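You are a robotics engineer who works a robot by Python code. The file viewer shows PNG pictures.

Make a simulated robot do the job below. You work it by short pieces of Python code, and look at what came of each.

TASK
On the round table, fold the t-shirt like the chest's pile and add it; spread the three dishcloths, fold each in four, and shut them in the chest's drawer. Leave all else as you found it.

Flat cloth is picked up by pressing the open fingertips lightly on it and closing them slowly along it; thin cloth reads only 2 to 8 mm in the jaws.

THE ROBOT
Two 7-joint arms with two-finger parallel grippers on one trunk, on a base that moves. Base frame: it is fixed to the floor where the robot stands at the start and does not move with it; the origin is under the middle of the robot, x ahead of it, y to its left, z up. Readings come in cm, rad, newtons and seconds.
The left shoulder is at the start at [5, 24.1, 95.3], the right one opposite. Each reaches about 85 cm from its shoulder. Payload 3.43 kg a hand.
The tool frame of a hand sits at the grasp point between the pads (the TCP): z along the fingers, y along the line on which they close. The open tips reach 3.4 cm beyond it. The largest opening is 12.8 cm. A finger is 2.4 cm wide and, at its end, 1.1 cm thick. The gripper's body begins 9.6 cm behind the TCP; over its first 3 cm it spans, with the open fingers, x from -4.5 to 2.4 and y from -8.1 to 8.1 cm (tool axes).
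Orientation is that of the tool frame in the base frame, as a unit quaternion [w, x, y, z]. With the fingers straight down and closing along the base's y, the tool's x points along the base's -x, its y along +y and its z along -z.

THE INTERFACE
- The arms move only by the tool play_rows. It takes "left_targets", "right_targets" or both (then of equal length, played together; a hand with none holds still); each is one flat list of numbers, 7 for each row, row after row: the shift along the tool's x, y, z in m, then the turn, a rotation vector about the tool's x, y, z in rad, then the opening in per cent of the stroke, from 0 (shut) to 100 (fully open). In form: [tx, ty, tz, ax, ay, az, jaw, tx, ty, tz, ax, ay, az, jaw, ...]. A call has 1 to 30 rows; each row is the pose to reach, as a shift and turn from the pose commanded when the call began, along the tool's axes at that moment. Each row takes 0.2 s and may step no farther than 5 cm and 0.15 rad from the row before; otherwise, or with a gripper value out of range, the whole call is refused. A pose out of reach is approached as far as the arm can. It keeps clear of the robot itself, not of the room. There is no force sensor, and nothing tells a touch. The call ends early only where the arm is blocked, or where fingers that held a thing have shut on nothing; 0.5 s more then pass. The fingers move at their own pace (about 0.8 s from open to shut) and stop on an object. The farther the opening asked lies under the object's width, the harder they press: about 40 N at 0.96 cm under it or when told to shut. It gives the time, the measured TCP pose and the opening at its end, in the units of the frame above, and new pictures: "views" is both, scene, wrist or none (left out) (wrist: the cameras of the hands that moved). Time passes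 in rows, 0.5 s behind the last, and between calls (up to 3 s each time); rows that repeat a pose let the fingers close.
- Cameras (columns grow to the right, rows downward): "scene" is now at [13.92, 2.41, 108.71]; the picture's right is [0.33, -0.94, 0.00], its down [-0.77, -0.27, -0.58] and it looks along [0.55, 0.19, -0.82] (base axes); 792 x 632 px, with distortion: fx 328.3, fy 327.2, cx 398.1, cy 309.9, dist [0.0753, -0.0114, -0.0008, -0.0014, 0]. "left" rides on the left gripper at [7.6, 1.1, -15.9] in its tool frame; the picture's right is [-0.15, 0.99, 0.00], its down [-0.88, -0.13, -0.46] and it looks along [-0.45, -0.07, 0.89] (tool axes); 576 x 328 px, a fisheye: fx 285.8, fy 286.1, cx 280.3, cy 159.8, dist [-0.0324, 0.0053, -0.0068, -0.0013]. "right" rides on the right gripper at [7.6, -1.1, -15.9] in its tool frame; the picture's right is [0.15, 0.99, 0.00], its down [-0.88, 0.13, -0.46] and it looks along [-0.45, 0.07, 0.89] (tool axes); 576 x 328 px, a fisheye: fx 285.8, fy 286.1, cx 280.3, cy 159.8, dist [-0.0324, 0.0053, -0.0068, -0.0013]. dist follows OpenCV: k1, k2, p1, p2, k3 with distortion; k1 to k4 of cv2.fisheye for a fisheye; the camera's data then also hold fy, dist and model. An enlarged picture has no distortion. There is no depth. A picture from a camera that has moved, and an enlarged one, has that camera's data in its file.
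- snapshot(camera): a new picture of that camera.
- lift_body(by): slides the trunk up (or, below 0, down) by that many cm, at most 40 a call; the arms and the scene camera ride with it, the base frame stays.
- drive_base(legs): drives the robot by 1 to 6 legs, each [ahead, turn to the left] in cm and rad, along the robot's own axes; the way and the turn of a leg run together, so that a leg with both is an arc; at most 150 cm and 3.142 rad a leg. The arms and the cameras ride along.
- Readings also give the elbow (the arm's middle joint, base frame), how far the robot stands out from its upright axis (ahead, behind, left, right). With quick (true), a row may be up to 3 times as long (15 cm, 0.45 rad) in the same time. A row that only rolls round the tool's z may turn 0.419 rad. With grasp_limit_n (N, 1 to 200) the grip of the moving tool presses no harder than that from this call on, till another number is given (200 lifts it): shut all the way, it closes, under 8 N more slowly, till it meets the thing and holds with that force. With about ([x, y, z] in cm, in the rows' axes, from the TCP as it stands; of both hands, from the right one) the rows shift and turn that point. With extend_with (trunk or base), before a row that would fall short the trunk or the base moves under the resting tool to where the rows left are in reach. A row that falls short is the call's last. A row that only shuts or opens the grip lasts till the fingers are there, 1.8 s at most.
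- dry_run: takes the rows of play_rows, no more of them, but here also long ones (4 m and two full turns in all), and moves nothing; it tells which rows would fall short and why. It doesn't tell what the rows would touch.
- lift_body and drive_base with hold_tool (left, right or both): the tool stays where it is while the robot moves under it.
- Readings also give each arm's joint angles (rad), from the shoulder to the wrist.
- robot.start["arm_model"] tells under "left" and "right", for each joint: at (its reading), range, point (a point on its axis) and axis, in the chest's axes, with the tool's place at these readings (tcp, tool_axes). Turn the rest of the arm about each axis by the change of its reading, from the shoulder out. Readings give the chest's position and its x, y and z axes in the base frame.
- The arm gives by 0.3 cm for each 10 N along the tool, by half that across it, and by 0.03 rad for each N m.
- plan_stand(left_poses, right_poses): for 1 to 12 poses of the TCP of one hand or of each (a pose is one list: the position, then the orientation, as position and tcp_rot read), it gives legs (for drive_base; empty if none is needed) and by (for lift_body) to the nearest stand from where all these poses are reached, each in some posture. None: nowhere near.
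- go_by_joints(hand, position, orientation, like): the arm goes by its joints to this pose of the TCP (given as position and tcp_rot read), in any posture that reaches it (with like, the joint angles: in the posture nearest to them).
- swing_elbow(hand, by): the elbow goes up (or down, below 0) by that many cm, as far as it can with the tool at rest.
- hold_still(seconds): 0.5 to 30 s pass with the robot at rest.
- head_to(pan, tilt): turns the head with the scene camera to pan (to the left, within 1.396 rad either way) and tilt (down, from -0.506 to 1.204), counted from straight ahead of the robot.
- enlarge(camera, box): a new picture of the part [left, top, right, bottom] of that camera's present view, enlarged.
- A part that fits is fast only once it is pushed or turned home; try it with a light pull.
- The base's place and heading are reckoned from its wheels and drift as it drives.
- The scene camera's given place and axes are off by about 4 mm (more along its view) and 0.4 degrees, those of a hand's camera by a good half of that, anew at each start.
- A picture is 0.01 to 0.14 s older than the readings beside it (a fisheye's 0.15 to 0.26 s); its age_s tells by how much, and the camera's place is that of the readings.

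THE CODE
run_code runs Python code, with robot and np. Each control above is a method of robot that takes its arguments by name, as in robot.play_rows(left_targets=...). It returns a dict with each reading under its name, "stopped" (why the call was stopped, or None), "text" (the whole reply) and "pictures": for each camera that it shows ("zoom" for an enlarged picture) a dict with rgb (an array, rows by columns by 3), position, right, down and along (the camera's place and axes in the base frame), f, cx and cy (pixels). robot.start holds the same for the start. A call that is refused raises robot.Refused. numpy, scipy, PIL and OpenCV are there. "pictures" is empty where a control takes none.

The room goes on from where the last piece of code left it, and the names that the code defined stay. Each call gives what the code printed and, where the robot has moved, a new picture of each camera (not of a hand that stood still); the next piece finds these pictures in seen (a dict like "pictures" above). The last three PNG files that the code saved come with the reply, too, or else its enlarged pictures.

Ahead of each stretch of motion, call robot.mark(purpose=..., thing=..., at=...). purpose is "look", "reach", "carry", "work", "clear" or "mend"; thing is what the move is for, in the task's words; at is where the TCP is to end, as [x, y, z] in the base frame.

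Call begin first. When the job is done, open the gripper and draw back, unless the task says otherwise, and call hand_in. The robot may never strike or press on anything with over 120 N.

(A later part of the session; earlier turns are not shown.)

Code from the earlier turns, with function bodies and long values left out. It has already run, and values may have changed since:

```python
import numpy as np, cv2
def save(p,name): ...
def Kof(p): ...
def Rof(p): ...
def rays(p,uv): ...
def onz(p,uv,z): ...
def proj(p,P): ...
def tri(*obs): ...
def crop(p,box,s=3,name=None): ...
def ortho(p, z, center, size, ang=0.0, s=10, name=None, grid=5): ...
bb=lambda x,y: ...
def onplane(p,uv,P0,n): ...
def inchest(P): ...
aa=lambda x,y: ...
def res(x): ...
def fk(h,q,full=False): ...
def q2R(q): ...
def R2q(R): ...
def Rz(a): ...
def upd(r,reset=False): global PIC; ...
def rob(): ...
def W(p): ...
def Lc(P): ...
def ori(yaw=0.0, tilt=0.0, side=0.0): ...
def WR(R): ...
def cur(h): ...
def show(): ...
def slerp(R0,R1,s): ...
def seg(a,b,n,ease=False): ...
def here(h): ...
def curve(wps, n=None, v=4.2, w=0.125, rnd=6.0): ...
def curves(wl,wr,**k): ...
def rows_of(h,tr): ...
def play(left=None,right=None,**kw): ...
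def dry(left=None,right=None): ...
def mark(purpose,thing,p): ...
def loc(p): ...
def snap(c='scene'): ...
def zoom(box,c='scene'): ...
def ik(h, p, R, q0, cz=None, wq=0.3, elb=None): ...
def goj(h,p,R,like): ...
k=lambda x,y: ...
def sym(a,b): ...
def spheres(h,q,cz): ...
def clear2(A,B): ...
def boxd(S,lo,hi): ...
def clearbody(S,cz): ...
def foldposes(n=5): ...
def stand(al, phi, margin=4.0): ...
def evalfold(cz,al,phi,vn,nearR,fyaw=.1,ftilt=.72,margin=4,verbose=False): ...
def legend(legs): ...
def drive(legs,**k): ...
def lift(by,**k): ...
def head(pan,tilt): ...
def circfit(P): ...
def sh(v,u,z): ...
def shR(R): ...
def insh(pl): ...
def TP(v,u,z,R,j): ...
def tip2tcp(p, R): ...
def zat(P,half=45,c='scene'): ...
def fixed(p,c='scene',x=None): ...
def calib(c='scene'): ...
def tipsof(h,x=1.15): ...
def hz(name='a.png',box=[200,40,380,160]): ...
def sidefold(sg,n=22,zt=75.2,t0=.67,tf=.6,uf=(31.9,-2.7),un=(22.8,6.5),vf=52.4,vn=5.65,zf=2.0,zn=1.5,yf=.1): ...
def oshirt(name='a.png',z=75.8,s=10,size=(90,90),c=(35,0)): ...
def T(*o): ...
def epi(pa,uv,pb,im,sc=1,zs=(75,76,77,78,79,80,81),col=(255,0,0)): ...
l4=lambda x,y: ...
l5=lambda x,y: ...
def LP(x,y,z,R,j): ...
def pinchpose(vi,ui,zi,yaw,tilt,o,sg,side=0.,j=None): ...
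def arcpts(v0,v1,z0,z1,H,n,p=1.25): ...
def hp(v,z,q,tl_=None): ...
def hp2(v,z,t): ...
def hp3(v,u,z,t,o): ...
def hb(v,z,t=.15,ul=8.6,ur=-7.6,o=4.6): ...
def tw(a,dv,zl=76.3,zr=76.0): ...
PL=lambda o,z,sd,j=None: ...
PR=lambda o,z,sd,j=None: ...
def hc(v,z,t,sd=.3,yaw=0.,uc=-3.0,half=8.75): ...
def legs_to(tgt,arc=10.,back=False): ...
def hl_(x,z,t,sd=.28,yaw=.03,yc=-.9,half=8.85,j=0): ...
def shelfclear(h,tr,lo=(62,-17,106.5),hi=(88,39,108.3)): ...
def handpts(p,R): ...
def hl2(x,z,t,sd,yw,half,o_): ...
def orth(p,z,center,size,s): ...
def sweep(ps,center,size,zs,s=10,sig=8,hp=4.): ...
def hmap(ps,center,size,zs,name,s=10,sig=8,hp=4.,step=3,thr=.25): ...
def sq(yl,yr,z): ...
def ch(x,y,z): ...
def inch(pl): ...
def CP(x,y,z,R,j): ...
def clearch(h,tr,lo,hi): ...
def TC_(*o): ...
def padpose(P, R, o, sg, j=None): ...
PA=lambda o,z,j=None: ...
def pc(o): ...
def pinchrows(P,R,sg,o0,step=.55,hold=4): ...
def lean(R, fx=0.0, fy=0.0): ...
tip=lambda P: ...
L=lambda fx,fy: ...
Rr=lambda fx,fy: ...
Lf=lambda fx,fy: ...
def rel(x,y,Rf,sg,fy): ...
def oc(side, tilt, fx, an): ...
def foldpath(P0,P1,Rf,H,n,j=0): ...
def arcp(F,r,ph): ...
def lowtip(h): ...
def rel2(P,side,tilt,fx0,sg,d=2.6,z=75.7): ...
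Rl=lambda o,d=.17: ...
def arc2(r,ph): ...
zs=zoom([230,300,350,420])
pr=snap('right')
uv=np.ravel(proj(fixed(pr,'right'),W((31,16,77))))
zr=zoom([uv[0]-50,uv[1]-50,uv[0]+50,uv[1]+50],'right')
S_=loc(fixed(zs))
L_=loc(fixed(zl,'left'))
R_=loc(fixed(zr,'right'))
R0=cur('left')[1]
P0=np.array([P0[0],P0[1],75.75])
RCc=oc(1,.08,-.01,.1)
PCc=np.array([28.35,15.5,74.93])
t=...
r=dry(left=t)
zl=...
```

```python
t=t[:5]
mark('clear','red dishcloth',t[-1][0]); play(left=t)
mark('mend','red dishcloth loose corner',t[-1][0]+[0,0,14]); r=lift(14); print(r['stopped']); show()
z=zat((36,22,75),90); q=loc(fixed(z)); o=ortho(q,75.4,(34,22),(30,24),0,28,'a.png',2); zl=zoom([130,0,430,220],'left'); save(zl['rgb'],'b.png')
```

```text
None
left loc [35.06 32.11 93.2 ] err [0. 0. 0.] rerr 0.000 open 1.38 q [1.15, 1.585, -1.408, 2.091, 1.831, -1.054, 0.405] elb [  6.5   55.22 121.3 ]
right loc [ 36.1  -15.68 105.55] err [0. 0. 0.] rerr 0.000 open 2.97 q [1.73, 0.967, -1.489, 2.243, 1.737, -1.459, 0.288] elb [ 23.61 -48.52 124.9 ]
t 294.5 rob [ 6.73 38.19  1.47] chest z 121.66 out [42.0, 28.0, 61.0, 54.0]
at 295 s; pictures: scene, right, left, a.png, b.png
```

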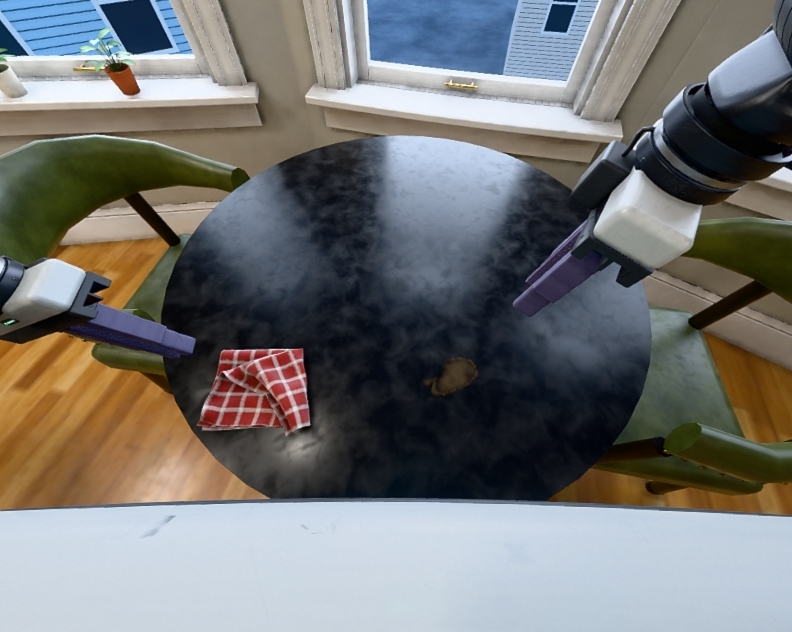

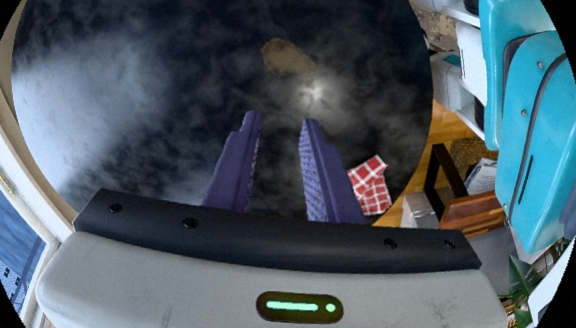

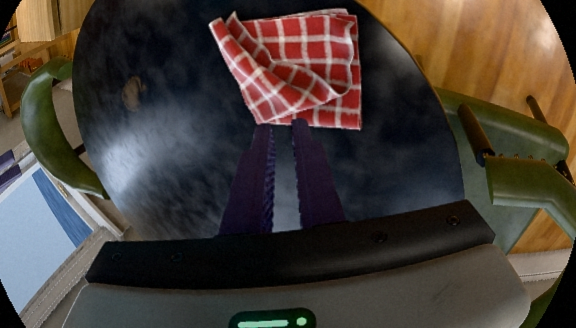

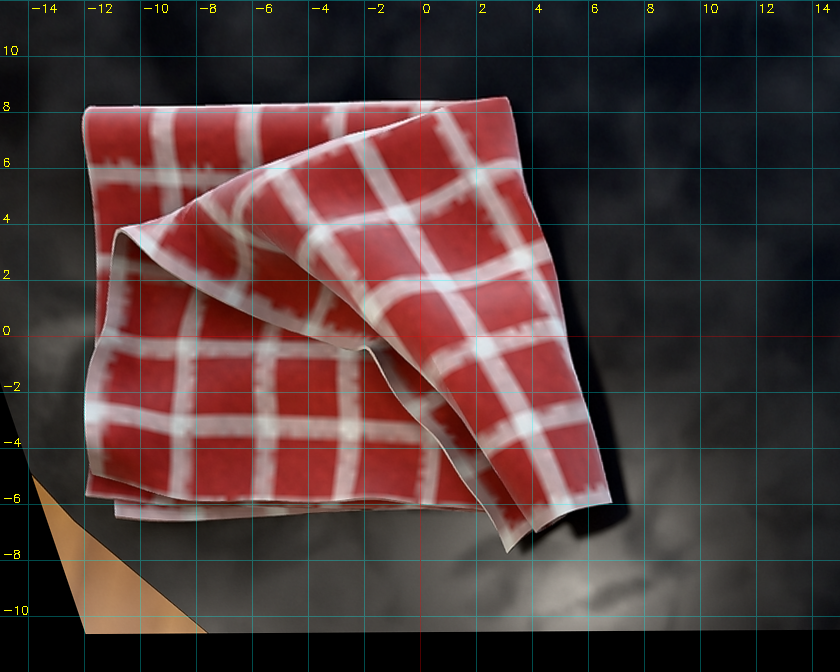

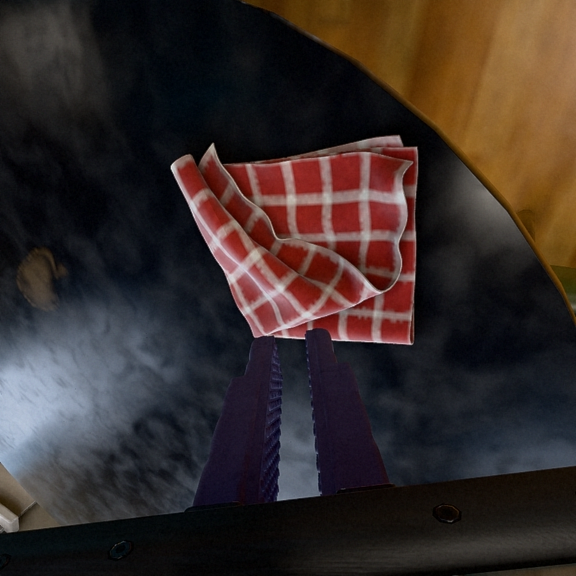

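```python
zs=zoom([255,385,325,445]); save(zs['rgb'],'a.png'); zl=zoom([200,0,280,80],'left'); save(zl['rgb'],'b.png')
pr=snap('right'); uv=np.ravel(proj(fixed(pr,'right'),W((30,19,77)))); print(uv); zr=zoom([uv[0]-30,uv[1]-30,uv[0]+30,uv[1]+30],'right'); save(zr['rgb'],'c.png')
```

```text
[375.04 176.12]
at 295 s; pictures: a.png, b.png, c.png
```

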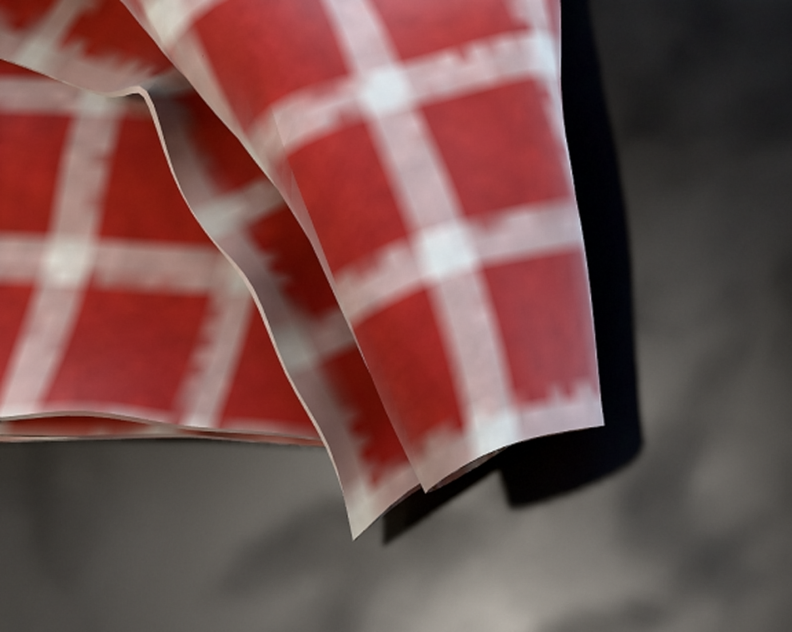

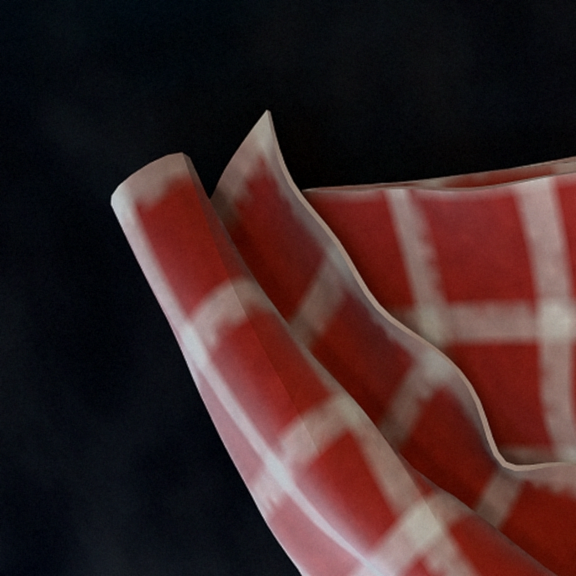

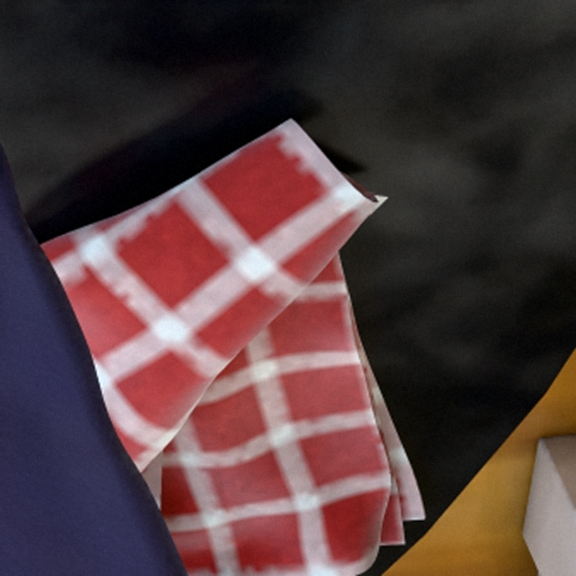

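```python
S_=loc(fixed(zs)); L_=loc(fixed(zl,'left')); R_=loc(fixed(zr,'right'))
print('C',tri((S_,(353,540)),(L_,(268,110)),(R_,(386,197))))
print('kink',tri((S_,(140,90)),(L_,(505,466))))
print('line1',tri((S_,(295,355)),(L_,(335,260))), tri((S_,(215,222)),(L_,(435,365))))
print('loop left',tri((S_,(426,492)),(L_,(184,153))), 'cross',tri((S_,(445,252)),(L_,(195,352)),(R_,(255,262))),'top edge',tri((S_,(492,445)),(L_,(112,203)),(R_,(350,188))))
print('right',tri((S_,(604,426)),(R_,(291,120))))
```

```text
C (array([26.35, 18.77, 75.45]), [0.16, 0.09, 0.17])
kink (array([33.18, 23.42, 76.64]), [0.0, 0.0])
line1 (array([28.99, 20.09, 76.27]), [0.07, 0.07]) (array([31.17, 21.89, 76.12]), [0.05, 0.05])
loop left (array([26.73, 17.42, 76.84]), [0.05, 0.05]) cross (array([30.26, 17.33, 77.82]), [0.17, 0.1, 0.11]) top edge (array([27.39, 16.07, 77.57]), [0.28, 0.15, 0.21])
right (array([28.2 , 15.27, 75.04]), [0.08, 0.08])
at 295 s; pictures: none, as the robot has not moved
```

```python
RCc=lean(ori(0,.03),0,-.0); PCc=np.array([26.35,17.5,74.93])
t=curve([here('left'),padpose(PCc+[0,4,7],lean(RCc,0,-.1),3.2,-1),padpose(PCc+[0,2.6,2.6],RCc,3.2,-1)],v=3.2,w=.1,rnd=3)
r=dry(left=t); print(len(t))
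if 'every row' in r['text']:
    mark('mend','red dishcloth loose corner',t[-1][0]); play(left=t); show()
    zl=zoom([190,40,340,190],'left'); save(zl['rgb'],'b.png'); o=ortho(loc(fixed(zl,'left')),75.4,(28,19),(12,12),0,60,'a.png',1)
```

```text
every row is in reach
7
left loc [26.5  21.7  80.99] err [0.02 0.   0.03] rerr 0.005 open 3.08 q [0.956, 1.052, -1.649, 2.356, 0.876, -1.367, 1.4] elb [ 18.87  50.09 111.7 ]
right loc [ 36.12 -15.68 105.61] err [0.01 0.   0.06] rerr 0.000 open 2.97 q [1.731, 0.965, -1.487, 2.243, 1.738, -1.459, 0.288] elb [ 23.62 -48.51 124.9 ]
t 296.3 rob [ 6.73 38.18  1.47] chest z 121.66 out [42.0, 28.0, 56.0, 54.0]
at 296 s; pictures: scene, left, b.png, a.png
```

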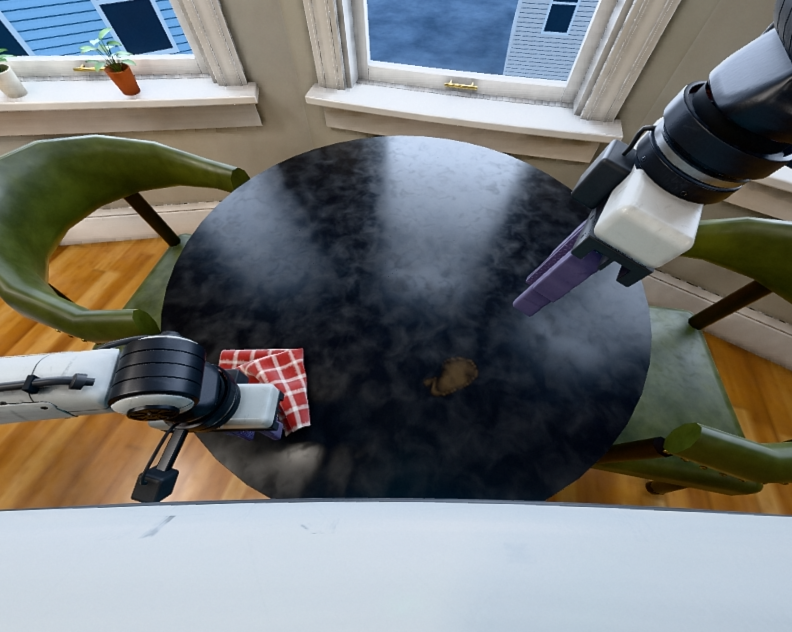

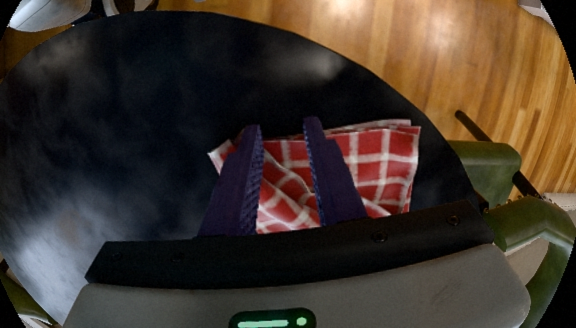

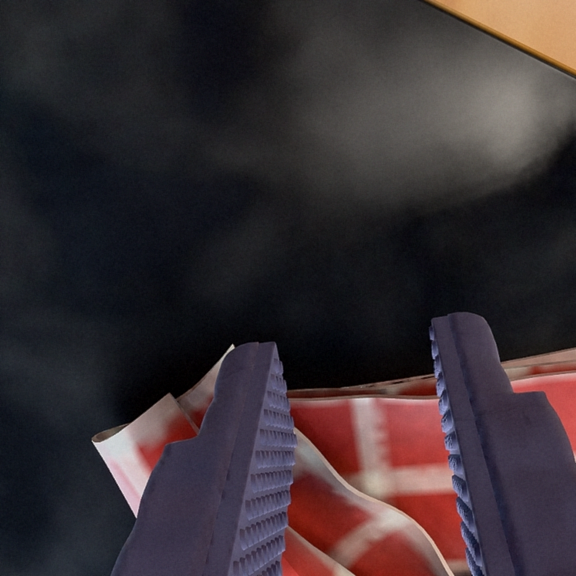

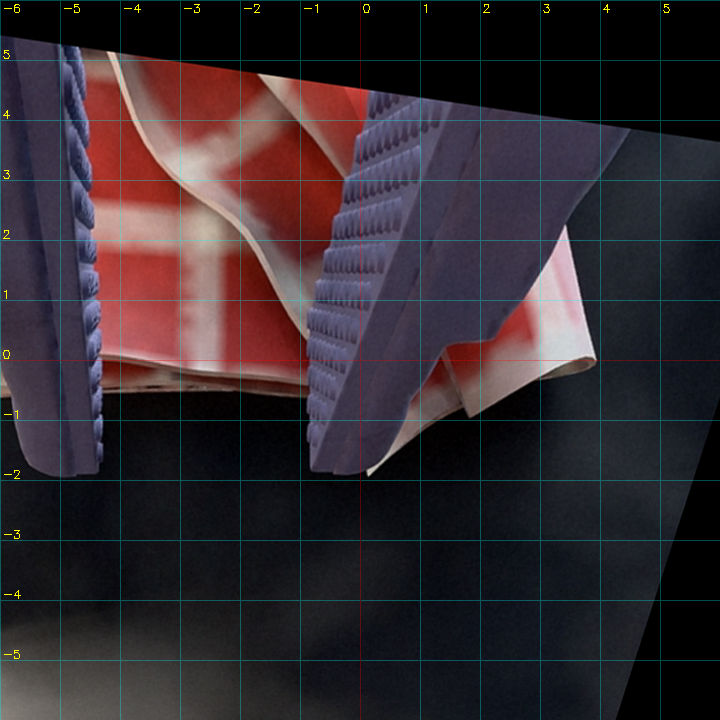

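```python
PCc=np.array([26.1,17.4,74.93])
t=[padpose(PCc+d,RCc,3.2,-1) for d in ([0,2.0,1.45],[0,.9,1.3],[0,.1,1.0],[0,0,.4],[0,0,0])]+pinchrows(PCc,RCc,-1,3.2,.5)
mark('mend','red dishcloth loose corner',t[-1][0]); play(left=t); show()
zl=zoom([210,60,340,170],'left'); save(zl['rgb'],'b.png')
pr=snap('right'); uv=np.ravel(proj(fixed(pr,'right'),W((28,18,77)))); zr=zoom([uv[0]-30,uv[1]-30,uv[0]+30,uv[1]+30],'right'); save(zr['rgb'],'c.png')
```

```text
left loc [26.29 17.53 78.52] err [0.06 0.03 0.16] rerr 0.008 open 0.16 q [0.894, 0.88, -1.662, 2.279, 0.803, -1.405, 1.494] elb [ 21.4   46.82 108.19]
right loc [ 36.12 -15.69 105.61] err [ 0.   -0.01  0.06] rerr 0.000 open 2.97 q [1.731, 0.967, -1.487, 2.243, 1.738, -1.459, 0.288] elb [ 23.62 -48.51 124.9 ]
t 299.0 rob [ 6.73 38.18  1.47] chest z 121.66 out [42.0, 28.0, 53.0, 54.0]
at 299 s; pictures: scene, left, b.png, c.png
```

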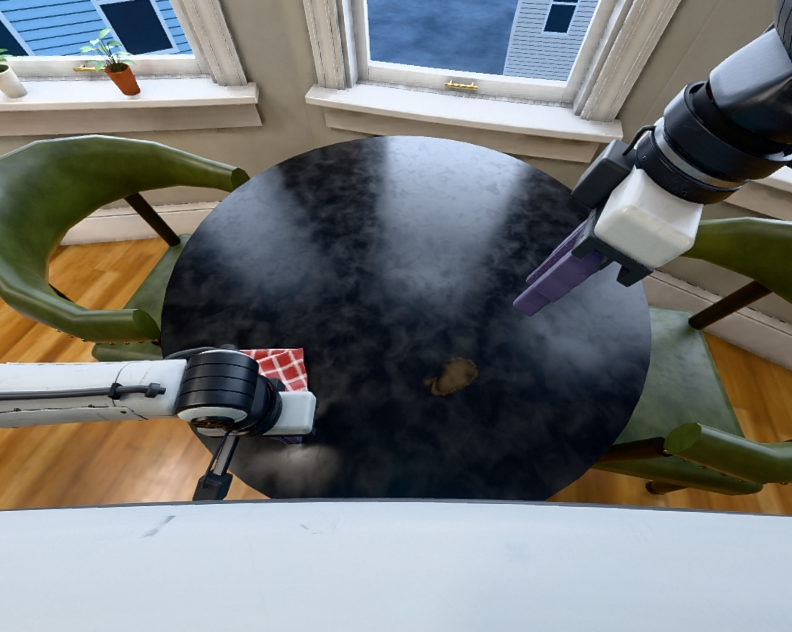

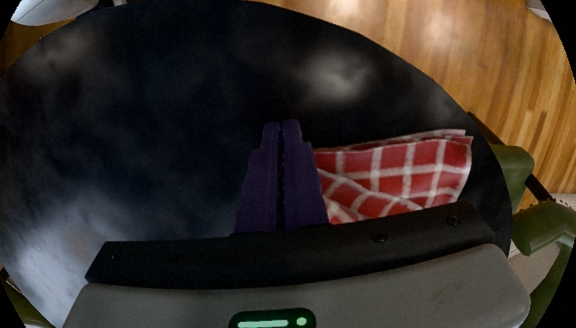

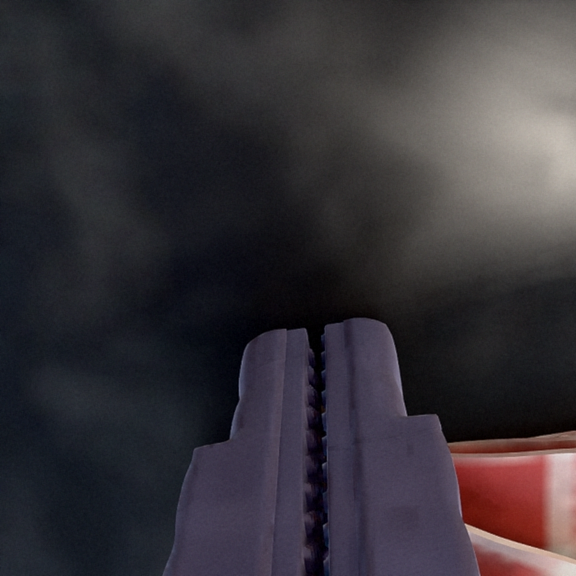

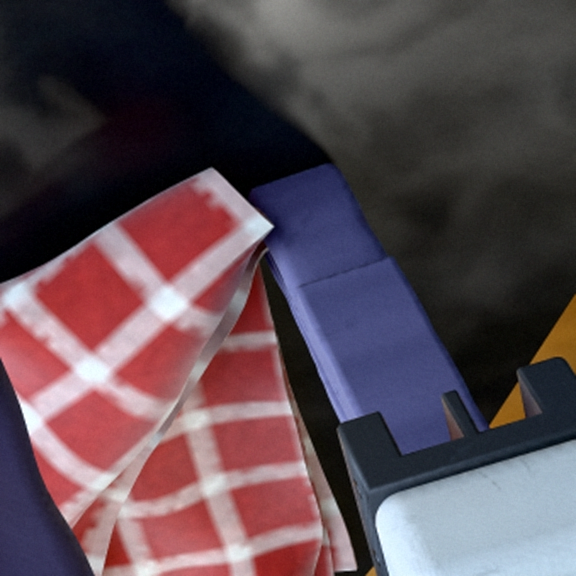

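```python
wp=[(26.3,17.4,76.2,0,0,0),(26.8,17.2,79,-.05,-.03,0),(27.3,17.5,82.5,-.1,-.08,0),(27.6,18.5,86,-.18,-.12,-.03),(27.8,20.3,88.2,-.25,-.14,-.08),(27.8,23.2,88.2,-.32,-.12,-.16),(27.9,26.2,86.5,-.38,-.08,-.26),(28,28.8,83.8,-.42,-.04,-.36),(28.1,30.8,81,-.45,0,-.45),(28.1,32,78.6,-.45,0,-.52),(28.1,32.5,77.2,-.45,0,-.55)]
t=[LP(x,y,z_,lean(ori(yw,.03),fx,fy_),0) for x,y,z_,yw,fx,fy_ in wp]
r=dry(left=t)
if 'every row' in r['text']:
    mark('mend','red dishcloth second fold',t[-1][0]); play(left=t); show()
    z=zat((36,24,75),80); q=loc(fixed(z)); o=ortho(q,75.6,(34,24),(30,24),0,28,'a.png',2); zl=zoom([130,20,430,240],'left'); save(zl['rgb'],'b.png')
```

```text
every row is in reach
left loc [29.11 33.99 80.41] err [0.07 0.09 0.05] rerr 0.005 open 0.16 q [0.827, 1.543, -1.566, 1.897, 2.021, -0.737, -0.511] elb [  7.13  55.08 119.8 ]
right loc [ 36.13 -15.69 105.61] err [ 0.01 -0.01  0.06] rerr 0.000 open 2.97 q [1.73, 0.967, -1.487, 2.243, 1.737, -1.459, 0.288] elb [ 23.62 -48.51 124.9 ]
t 301.7 rob [ 6.73 38.18  1.47] chest z 121.71 out [42.0, 28.0, 61.0, 54.0]
at 302 s; pictures: scene, left, a.png, b.png
```

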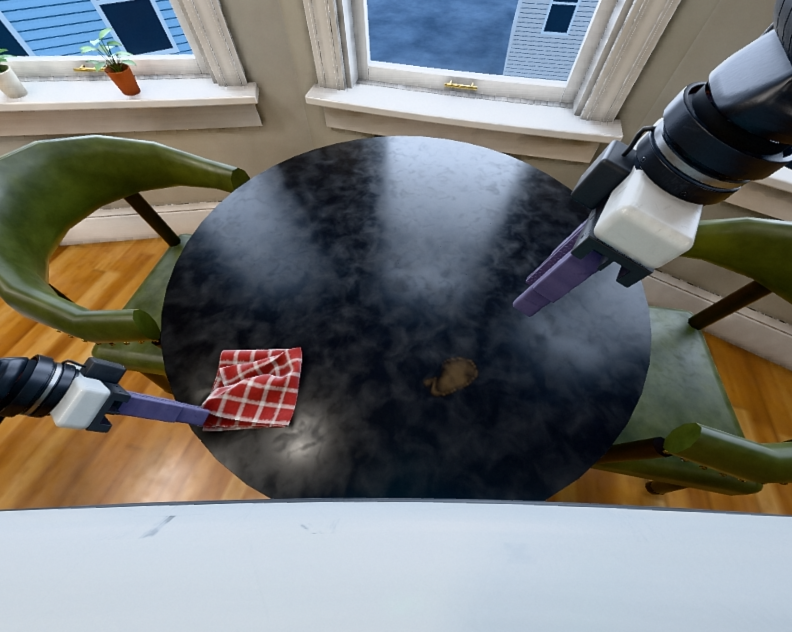

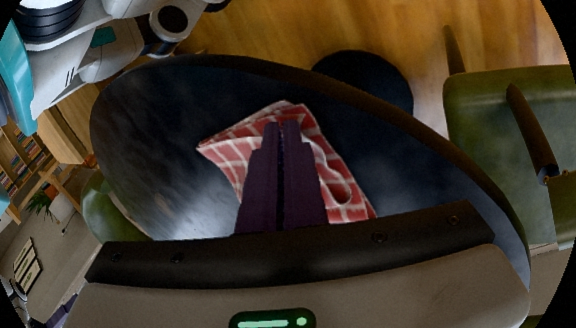

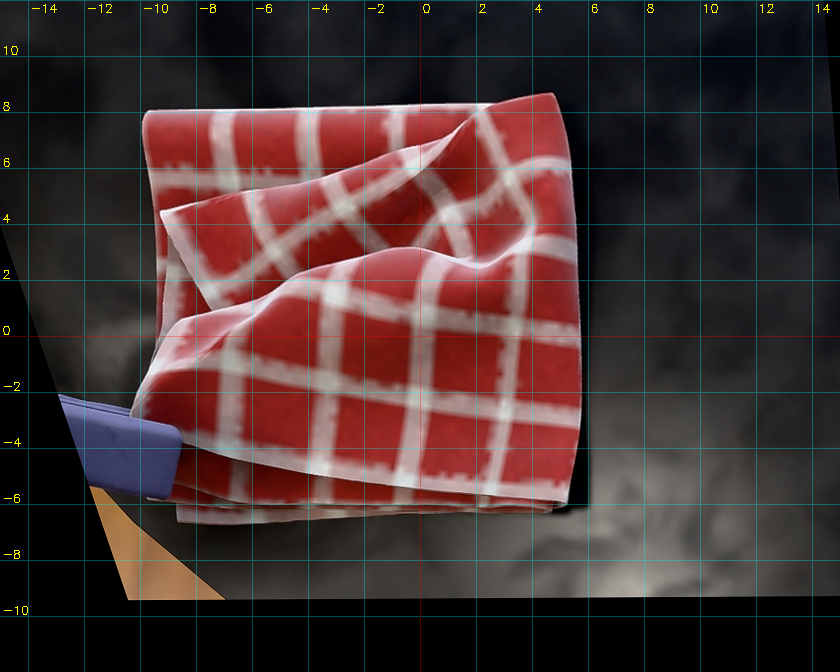

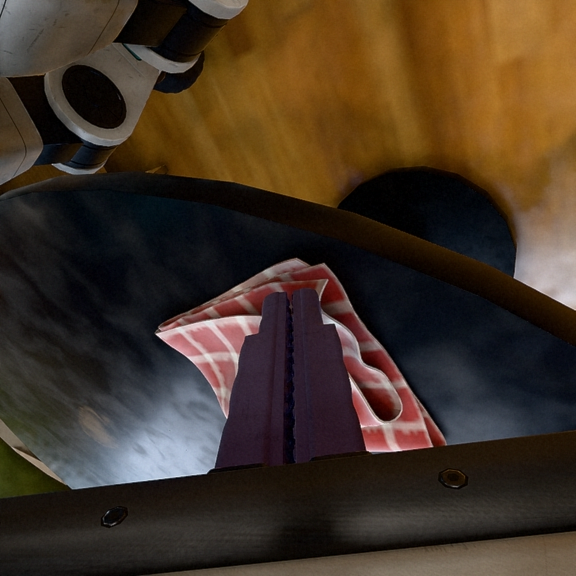

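```python
Rk=lean(ori(-.45,.03),0,-.55)
tl=[LP(28.3,32.6,z_,Rk,0) for z_ in (76.6,76.0,75.6,75.45)]
Rs=lean(ori(np.pi/2,.68),.12,0)
tr=curve([here('right'),LP(33,20,86,Rs,pc(.0)),LP(31.6,29.6,79.5,Rs,0)],v=4,w=.12,rnd=3)
tr+=[LP(x,y,z_,Rs,0) for x,y,z_ in ((31.6,30.3,77.4),(32.2,30.6,76.2),(33.3,30.7,75.8),(34.8,30.8,75.72),(36.4,30.9,75.7),(38,31,75.7),(39.5,31.1,75.7),(40.8,31.2,75.7),(41.6,31.2,75.75))]
r=dry(left=tl,right=tr); print(len(tr))
if 'every row' in r['text']:
    mark('mend','red dishcloth ridge',tr[-1][0]); play(left=tl,right=tr); show()
    z=zat((36,24,75),80); q=loc(fixed(z)); o=ortho(q,75.6,(34,24),(30,24),0,28,'a.png',2); hz('b.png',[130,20,430,240])
```

```text
right hand would fall short: row 19, 20, 21, 22, 23 (row 19: the arm would meet the robot's body; short by 1.6 cm and 0.0 rad; the last pose is in reach with the trunk moved by -10.0 cm; with extend_with the robot looks for a place from which the rows are in reach)
23
at 302 s; pictures: scene
```

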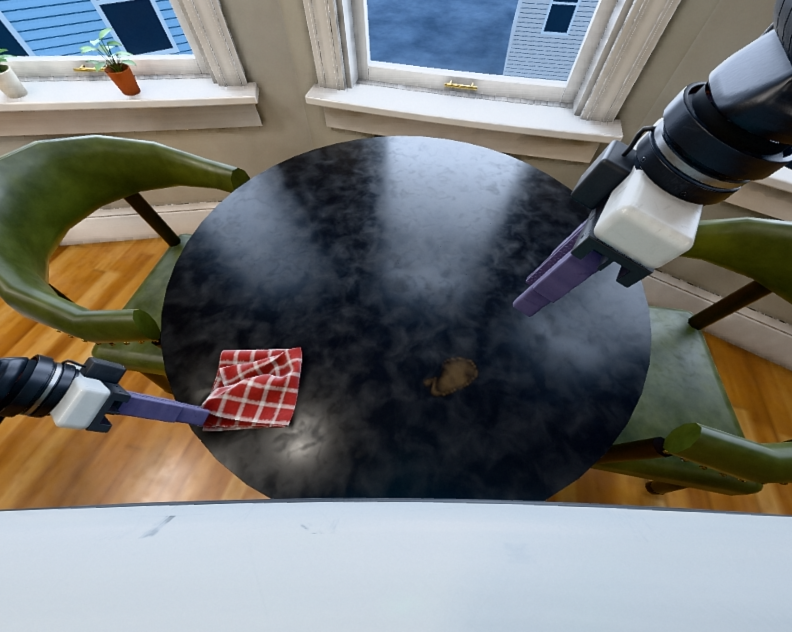

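```python
for tilt,fx,dy in ((.8,.25,0),(.82,.3,-.7),(.85,.35,-1.2)):
    Rs=lean(ori(np.pi/2,tilt),fx,0)
    tr=curve([here('right'),LP(33,19,86,Rs,pc(.0)),LP(31.6,29.2+dy,79.5,Rs,0)],v=4,w=.12,rnd=3)
    tr+=[LP(x,y+dy,z_+.05,Rs,0) for x,y,z_ in ((31.6,30.0,77.4),(32.2,30.3,76.2),(33.3,30.4,75.8),(34.8,30.5,75.72),(36.4,30.6,75.7),(38,30.7,75.7),(39.5,30.8,75.7),(40.8,30.8,75.7),(41.6,30.8,75.75))]
    r=dry(left=tl,right=tr)
    if 'every row' in r['text']: break
print(tilt,fx,dy)
P,R,_=tr[-1]
C=[P+R@np.array(v) for v in [(1.2,.85,3.4),(1.2,-.85,3.4),(10.5,-3.5,-14),(10.5,1.5,-14),(10.5,-3.5,-20),(2.4,8.9,-9.6),(2.4,-8.9,-9.6)]]; print(np.round(C,2))
```

```text
every row is in reach
0.8 0.25 0
[[40.79 30.77 75.55]
 [42.43 30.77 75.98]
 [43.65 11.8  81.91]
 [38.81 11.8  80.68]
 [42.62  7.5  85.96]
 [30.96 20.6  81.5 ]
 [48.2  20.6  85.91]]
at 302 s; pictures: scene
```

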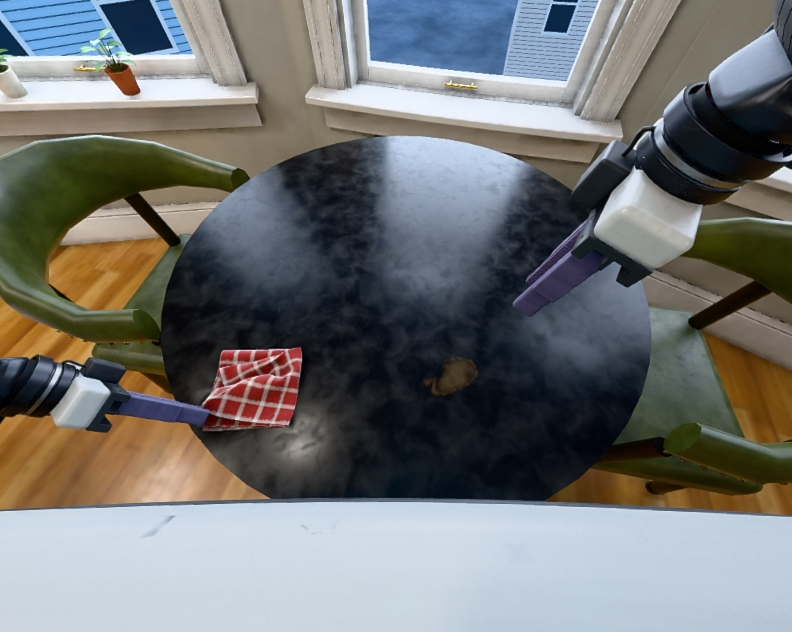

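```python
Rs=ori(np.pi/2-.25,.83)
tr=curve([here('right'),LP(33,19,86,Rs,0),LP(31.8,29.2,79.5,Rs,0)],v=4,w=.12,rnd=3)
tr+=[LP(x,y,z_,Rs,0) for x,y,z_ in ((31.8,30.2,77.4),(32.3,30.5,76.2),(33.3,30.6,75.8),(34.8,30.7,75.72),(36.4,30.8,75.7),(38,30.9,75.7),(39.5,31,75.7),(40.8,31,75.7),(41.6,31,75.75))]
tl=[LP(28.3,32.6,z_,Rk,0) for z_ in (76.7,76.2,75.9,75.75)]
r=dry(left=tl,right=tr); print(len(tr))
if 'every row' in r['text']:
    mark('mend','red dishcloth ridge',tr[-1][0]); play(left=tl,right=tr); show()
    z=zat((36,24,75),80); q=loc(fixed(z)); o=ortho(q,75.6,(34,24),(30,24),0,28,'a.png',2); hz('b.png',[130,20,430,240])
```

```text
every row is in reach
23
left loc [29.31 34.04 78.96] err [0.06 0.04 0.05] rerr 0.004 open 0.16 q [0.799, 1.508, -1.567, 1.852, 2.042, -0.716, -0.548] elb [  7.84  55.05 119.  ]
right loc [41.38 29.28 78.89] err [ 0.21 -0.04 -0.  ] rerr 0.003 open 0.0 q [1.098, -0.272, -1.937, 0.984, 1.101, -0.323, 0.234] elb [ 30.61 -13.98 107.7 ]
t 306.7 rob [ 6.73 38.18  1.47] chest z 121.71 out [46.0, 28.0, 61.0, 30.0]
at 307 s; pictures: scene, right, left, a.png, b.png
```

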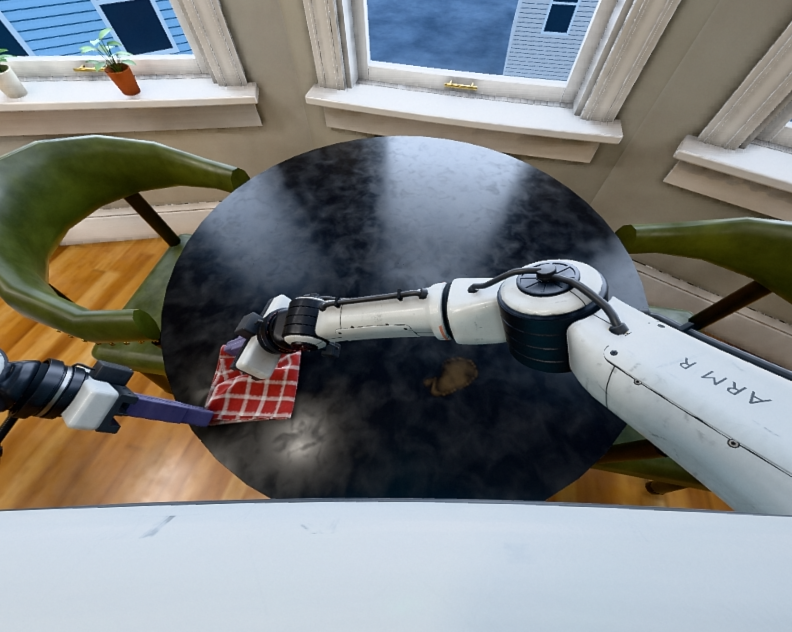

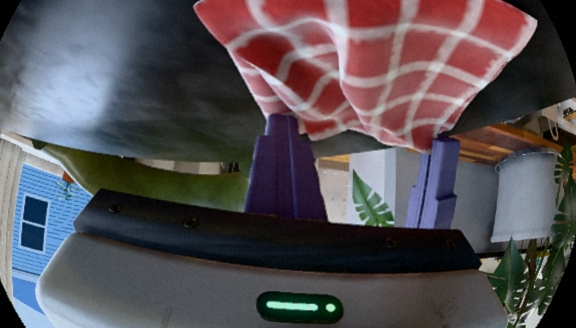

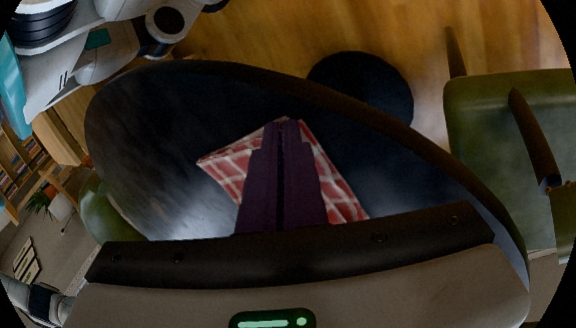

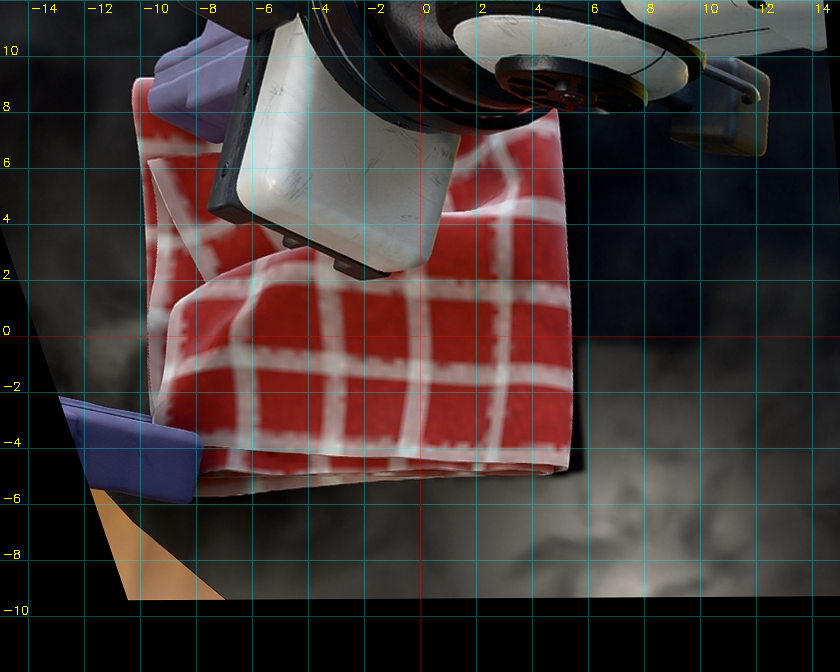

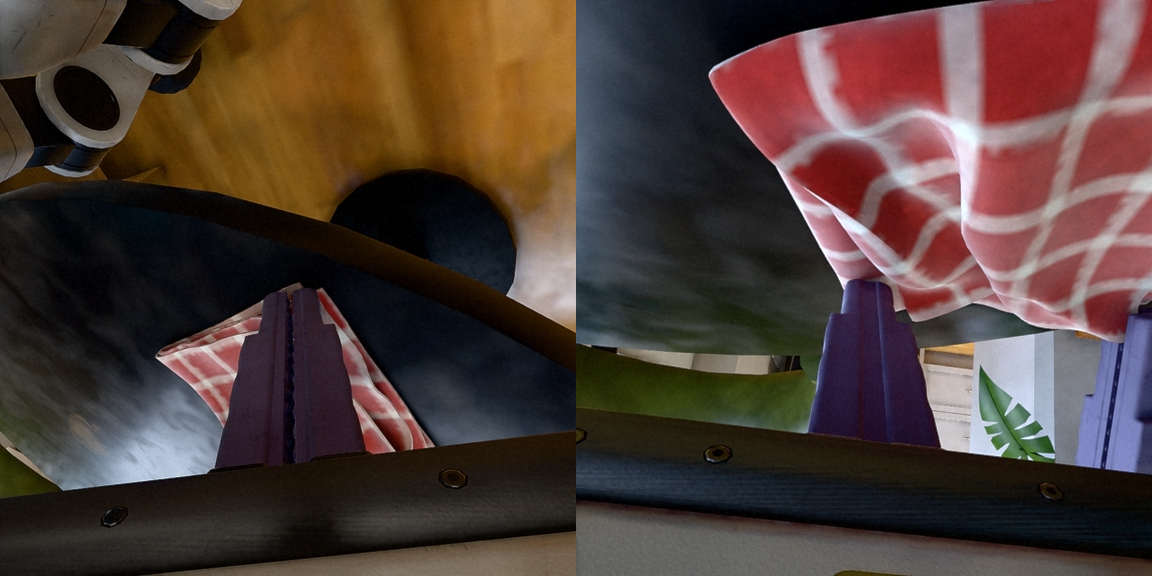

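```python
Rs=ori(np.pi/2-.27,.85)
tl=[LP(28.5,32.5,z_,Rk,0) for z_ in (75.55,75.38)]
tr=[LP(x,y,z_,Rs,0) for x,y,z_ in ((41.2,30.7,77.2),(39.4,30.1,77.6),(38.0,29.7,76.7),(37.0,29.6,75.9),(36.8,29.6,75.4),(36.8,29.6,75.17),(37.7,29.95,75.17),(38.8,30.35,75.17),(39.9,30.75,75.17),(41,31.15,75.17),(42.1,31.55,75.17))]
r=dry(left=tl,right=tr); print(len(tr))
if 'every row' in r['text']:
    mark('mend','red dishcloth ridge',tr[-1][0]); play(left=tl,right=tr); show()
    z=zat((36,24,75),80); q=loc(fixed(z)); o=ortho(q,75.6,(34,24),(30,24),0,28,'a.png',2); hz('b.png',[130,20,430,240])
```

```text
right hand would fall short: row 11 (row 11: the arm would meet the robot's body; short by 1.2 cm and 0.0 rad; the last pose is in reach with the trunk moved by -5.0 cm; with extend_with the robot looks for a place from which the rows are in reach)
11
at 307 s; pictures: scene
```

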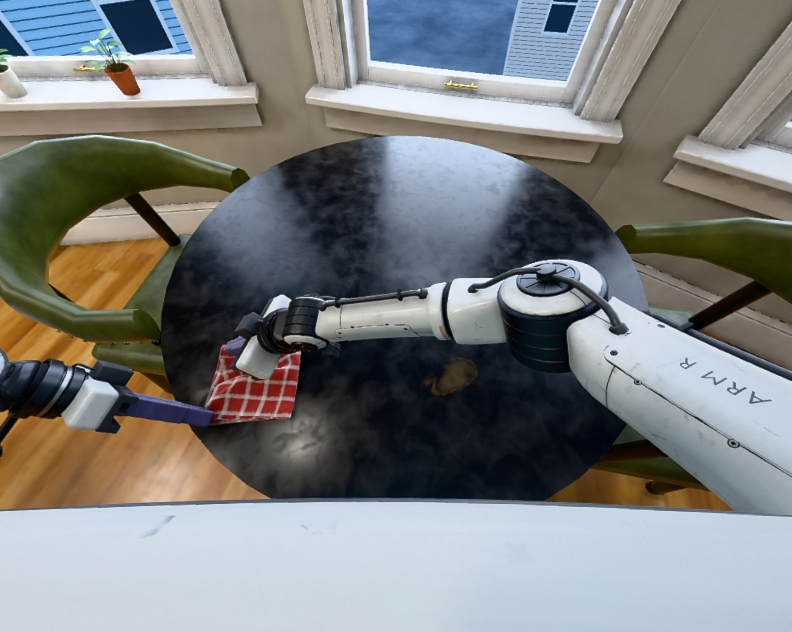

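```python
Rs=ori(np.pi/2-.33,.87)
tr=[LP(x,y-.6*min(1,(i+1)/3),z_,Rs,0) for i,(x,y,z_) in enumerate(((41.2,30.7,77.2),(39.4,30.1,77.6),(38.0,29.7,76.7),(37.0,29.6,75.9),(36.8,29.6,75.4),(36.8,29.6,75.17),(37.7,29.95,75.17),(38.8,30.35,75.17),(39.9,30.75,75.17),(41,31.15,75.17),(42.1,31.55,75.17)))]
r=dry(left=tl,right=tr); print(len(tr))
if 'every row' in r['text']:
    mark('mend','red dishcloth ridge',tr[-1][0]); play(left=tl,right=tr); show()
    z=zat((36,24,75),80); q=loc(fixed(z)); o=ortho(q,75.6,(34,24),(30,24),0,28,'a.png',2); hz('b.png',[130,20,430,240])
```

```text
every row is in reach
11
left loc [29.47 33.91 78.72] err [0.03 0.   0.18] rerr 0.004 open 0.14 q [0.799, 1.497, -1.567, 1.845, 2.04, -0.714, -0.545] elb [  8.05  54.96 118.7 ]
right loc [41.56 29.13 78.41] err [ 0.06 -0.06  0.17] rerr 0.006 open 0.0 q [1.03, -0.246, -1.881, 1.014, 0.77, -0.339, 0.513] elb [ 29.79 -14.76 105.9 ]
t 309.3 rob [ 6.73 38.18  1.47] chest z 121.64 out [46.0, 28.0, 60.0, 30.0]
at 309 s; pictures: scene, right, a.png, b.png
```

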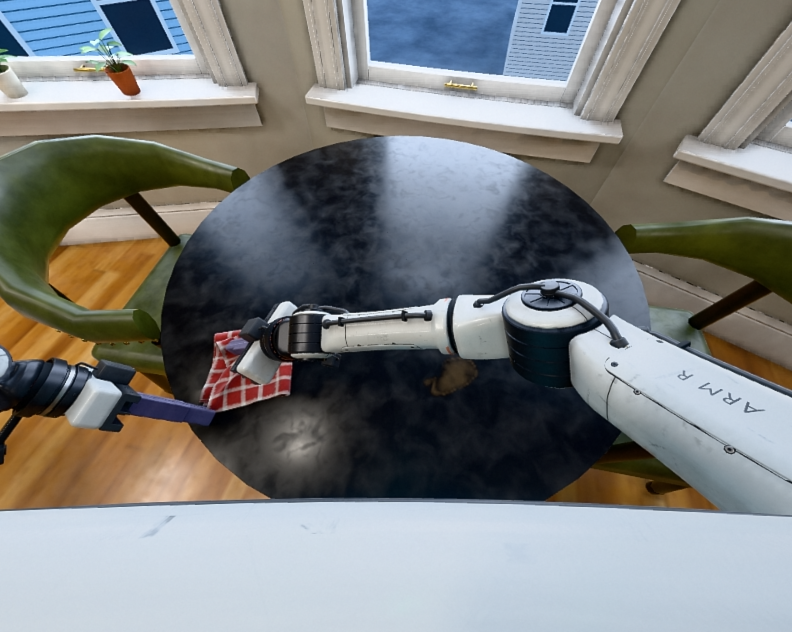

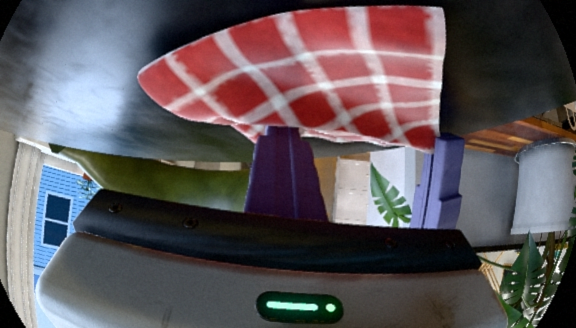

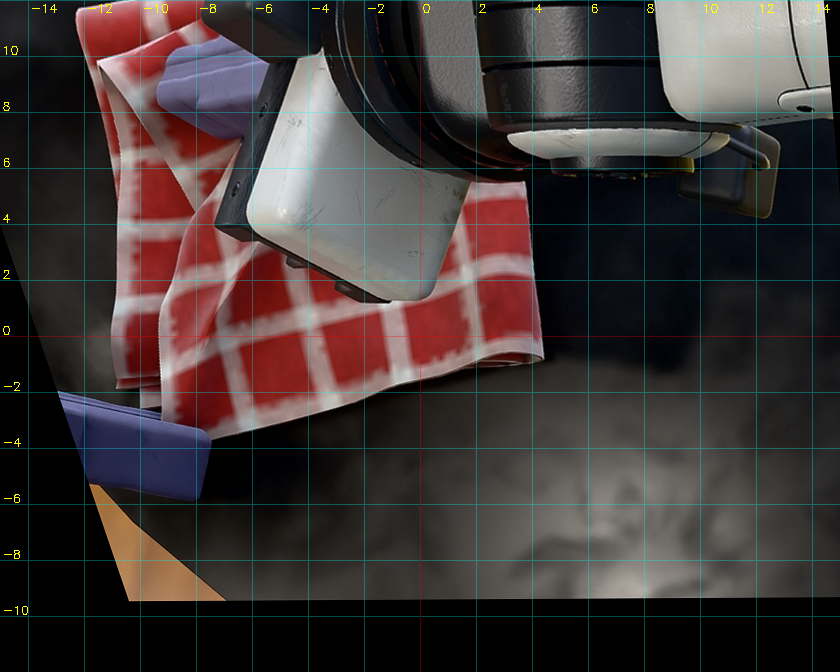

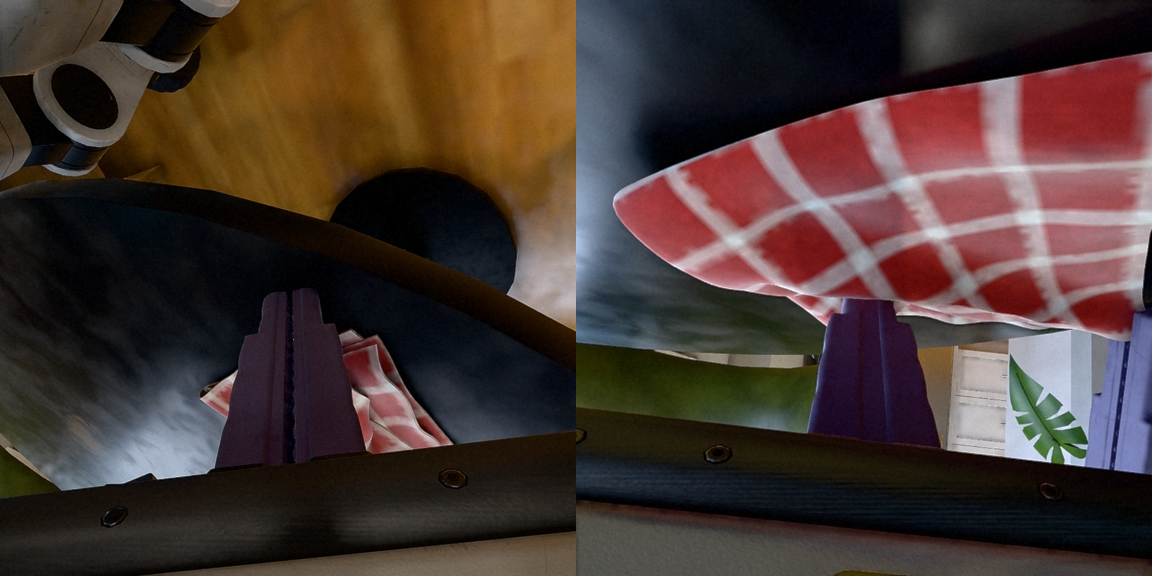

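```python
P0=lowtip('left'); P0[2]=75.65; R0=cur('left')[1]
dirn=np.array([.2,1,0])
tl=[padpose(P0,R0,1.3,1),padpose(P0,R0,1.4,1),padpose(P0+[-1.0,.8,.2],R0,1.4,1),padpose(P0+[-2,2.0,1.2],R0,1.4,1)]
tl+=curve([tl[-1],(tl[-1][0]+[2,2,6],R0,pc(1.5)),LP(33,38,86,lean(ori(-.2,.05),0,-.45),pc(1.5))],v=3,rnd=2)
hr=here('right')
tr=[hr]*4+curve([hr,(hr[0]+[0,-1,5],hr[1],0),LP(38,8,88,ori(np.pi/2-.4,.55),0)],v=4,rnd=3)
r=dry(left=tl,right=tr); print(len(tr))
if 'every row' in r['text']:
    mark('clear','red dishcloth',tr[-1][0]); play(left=tl,right=tr); show()
    z=zat((38,27,75),80); q=loc(fixed(z)); o=ortho(q,75.6,(38,27),(26,24),0,30,'a.png',2); hz('b.png',[130,20,430,240])
```

```text
every row is in reach
12
left loc [33.79 39.38 89.27] err [-0.03  0.03  0.08] rerr 0.010 open 1.33 q [0.916, 1.632, -1.321, 1.874, 1.983, -1.042, -0.147] elb [  5.3   55.31 122.1 ]
right loc [37.73  7.2  91.55] err [ 0.04 -0.07  0.05] rerr 0.005 open 0.0 q [1.442, 0.375, -1.785, 2.018, 1.023, -0.922, 0.642] elb [ 33.93 -33.65 117.5 ]
t 312.5 rob [ 6.73 38.18  1.47] chest z 121.75 out [43.0, 28.0, 61.0, 40.0]
at 313 s; pictures: scene, right, left, a.png, b.png
```

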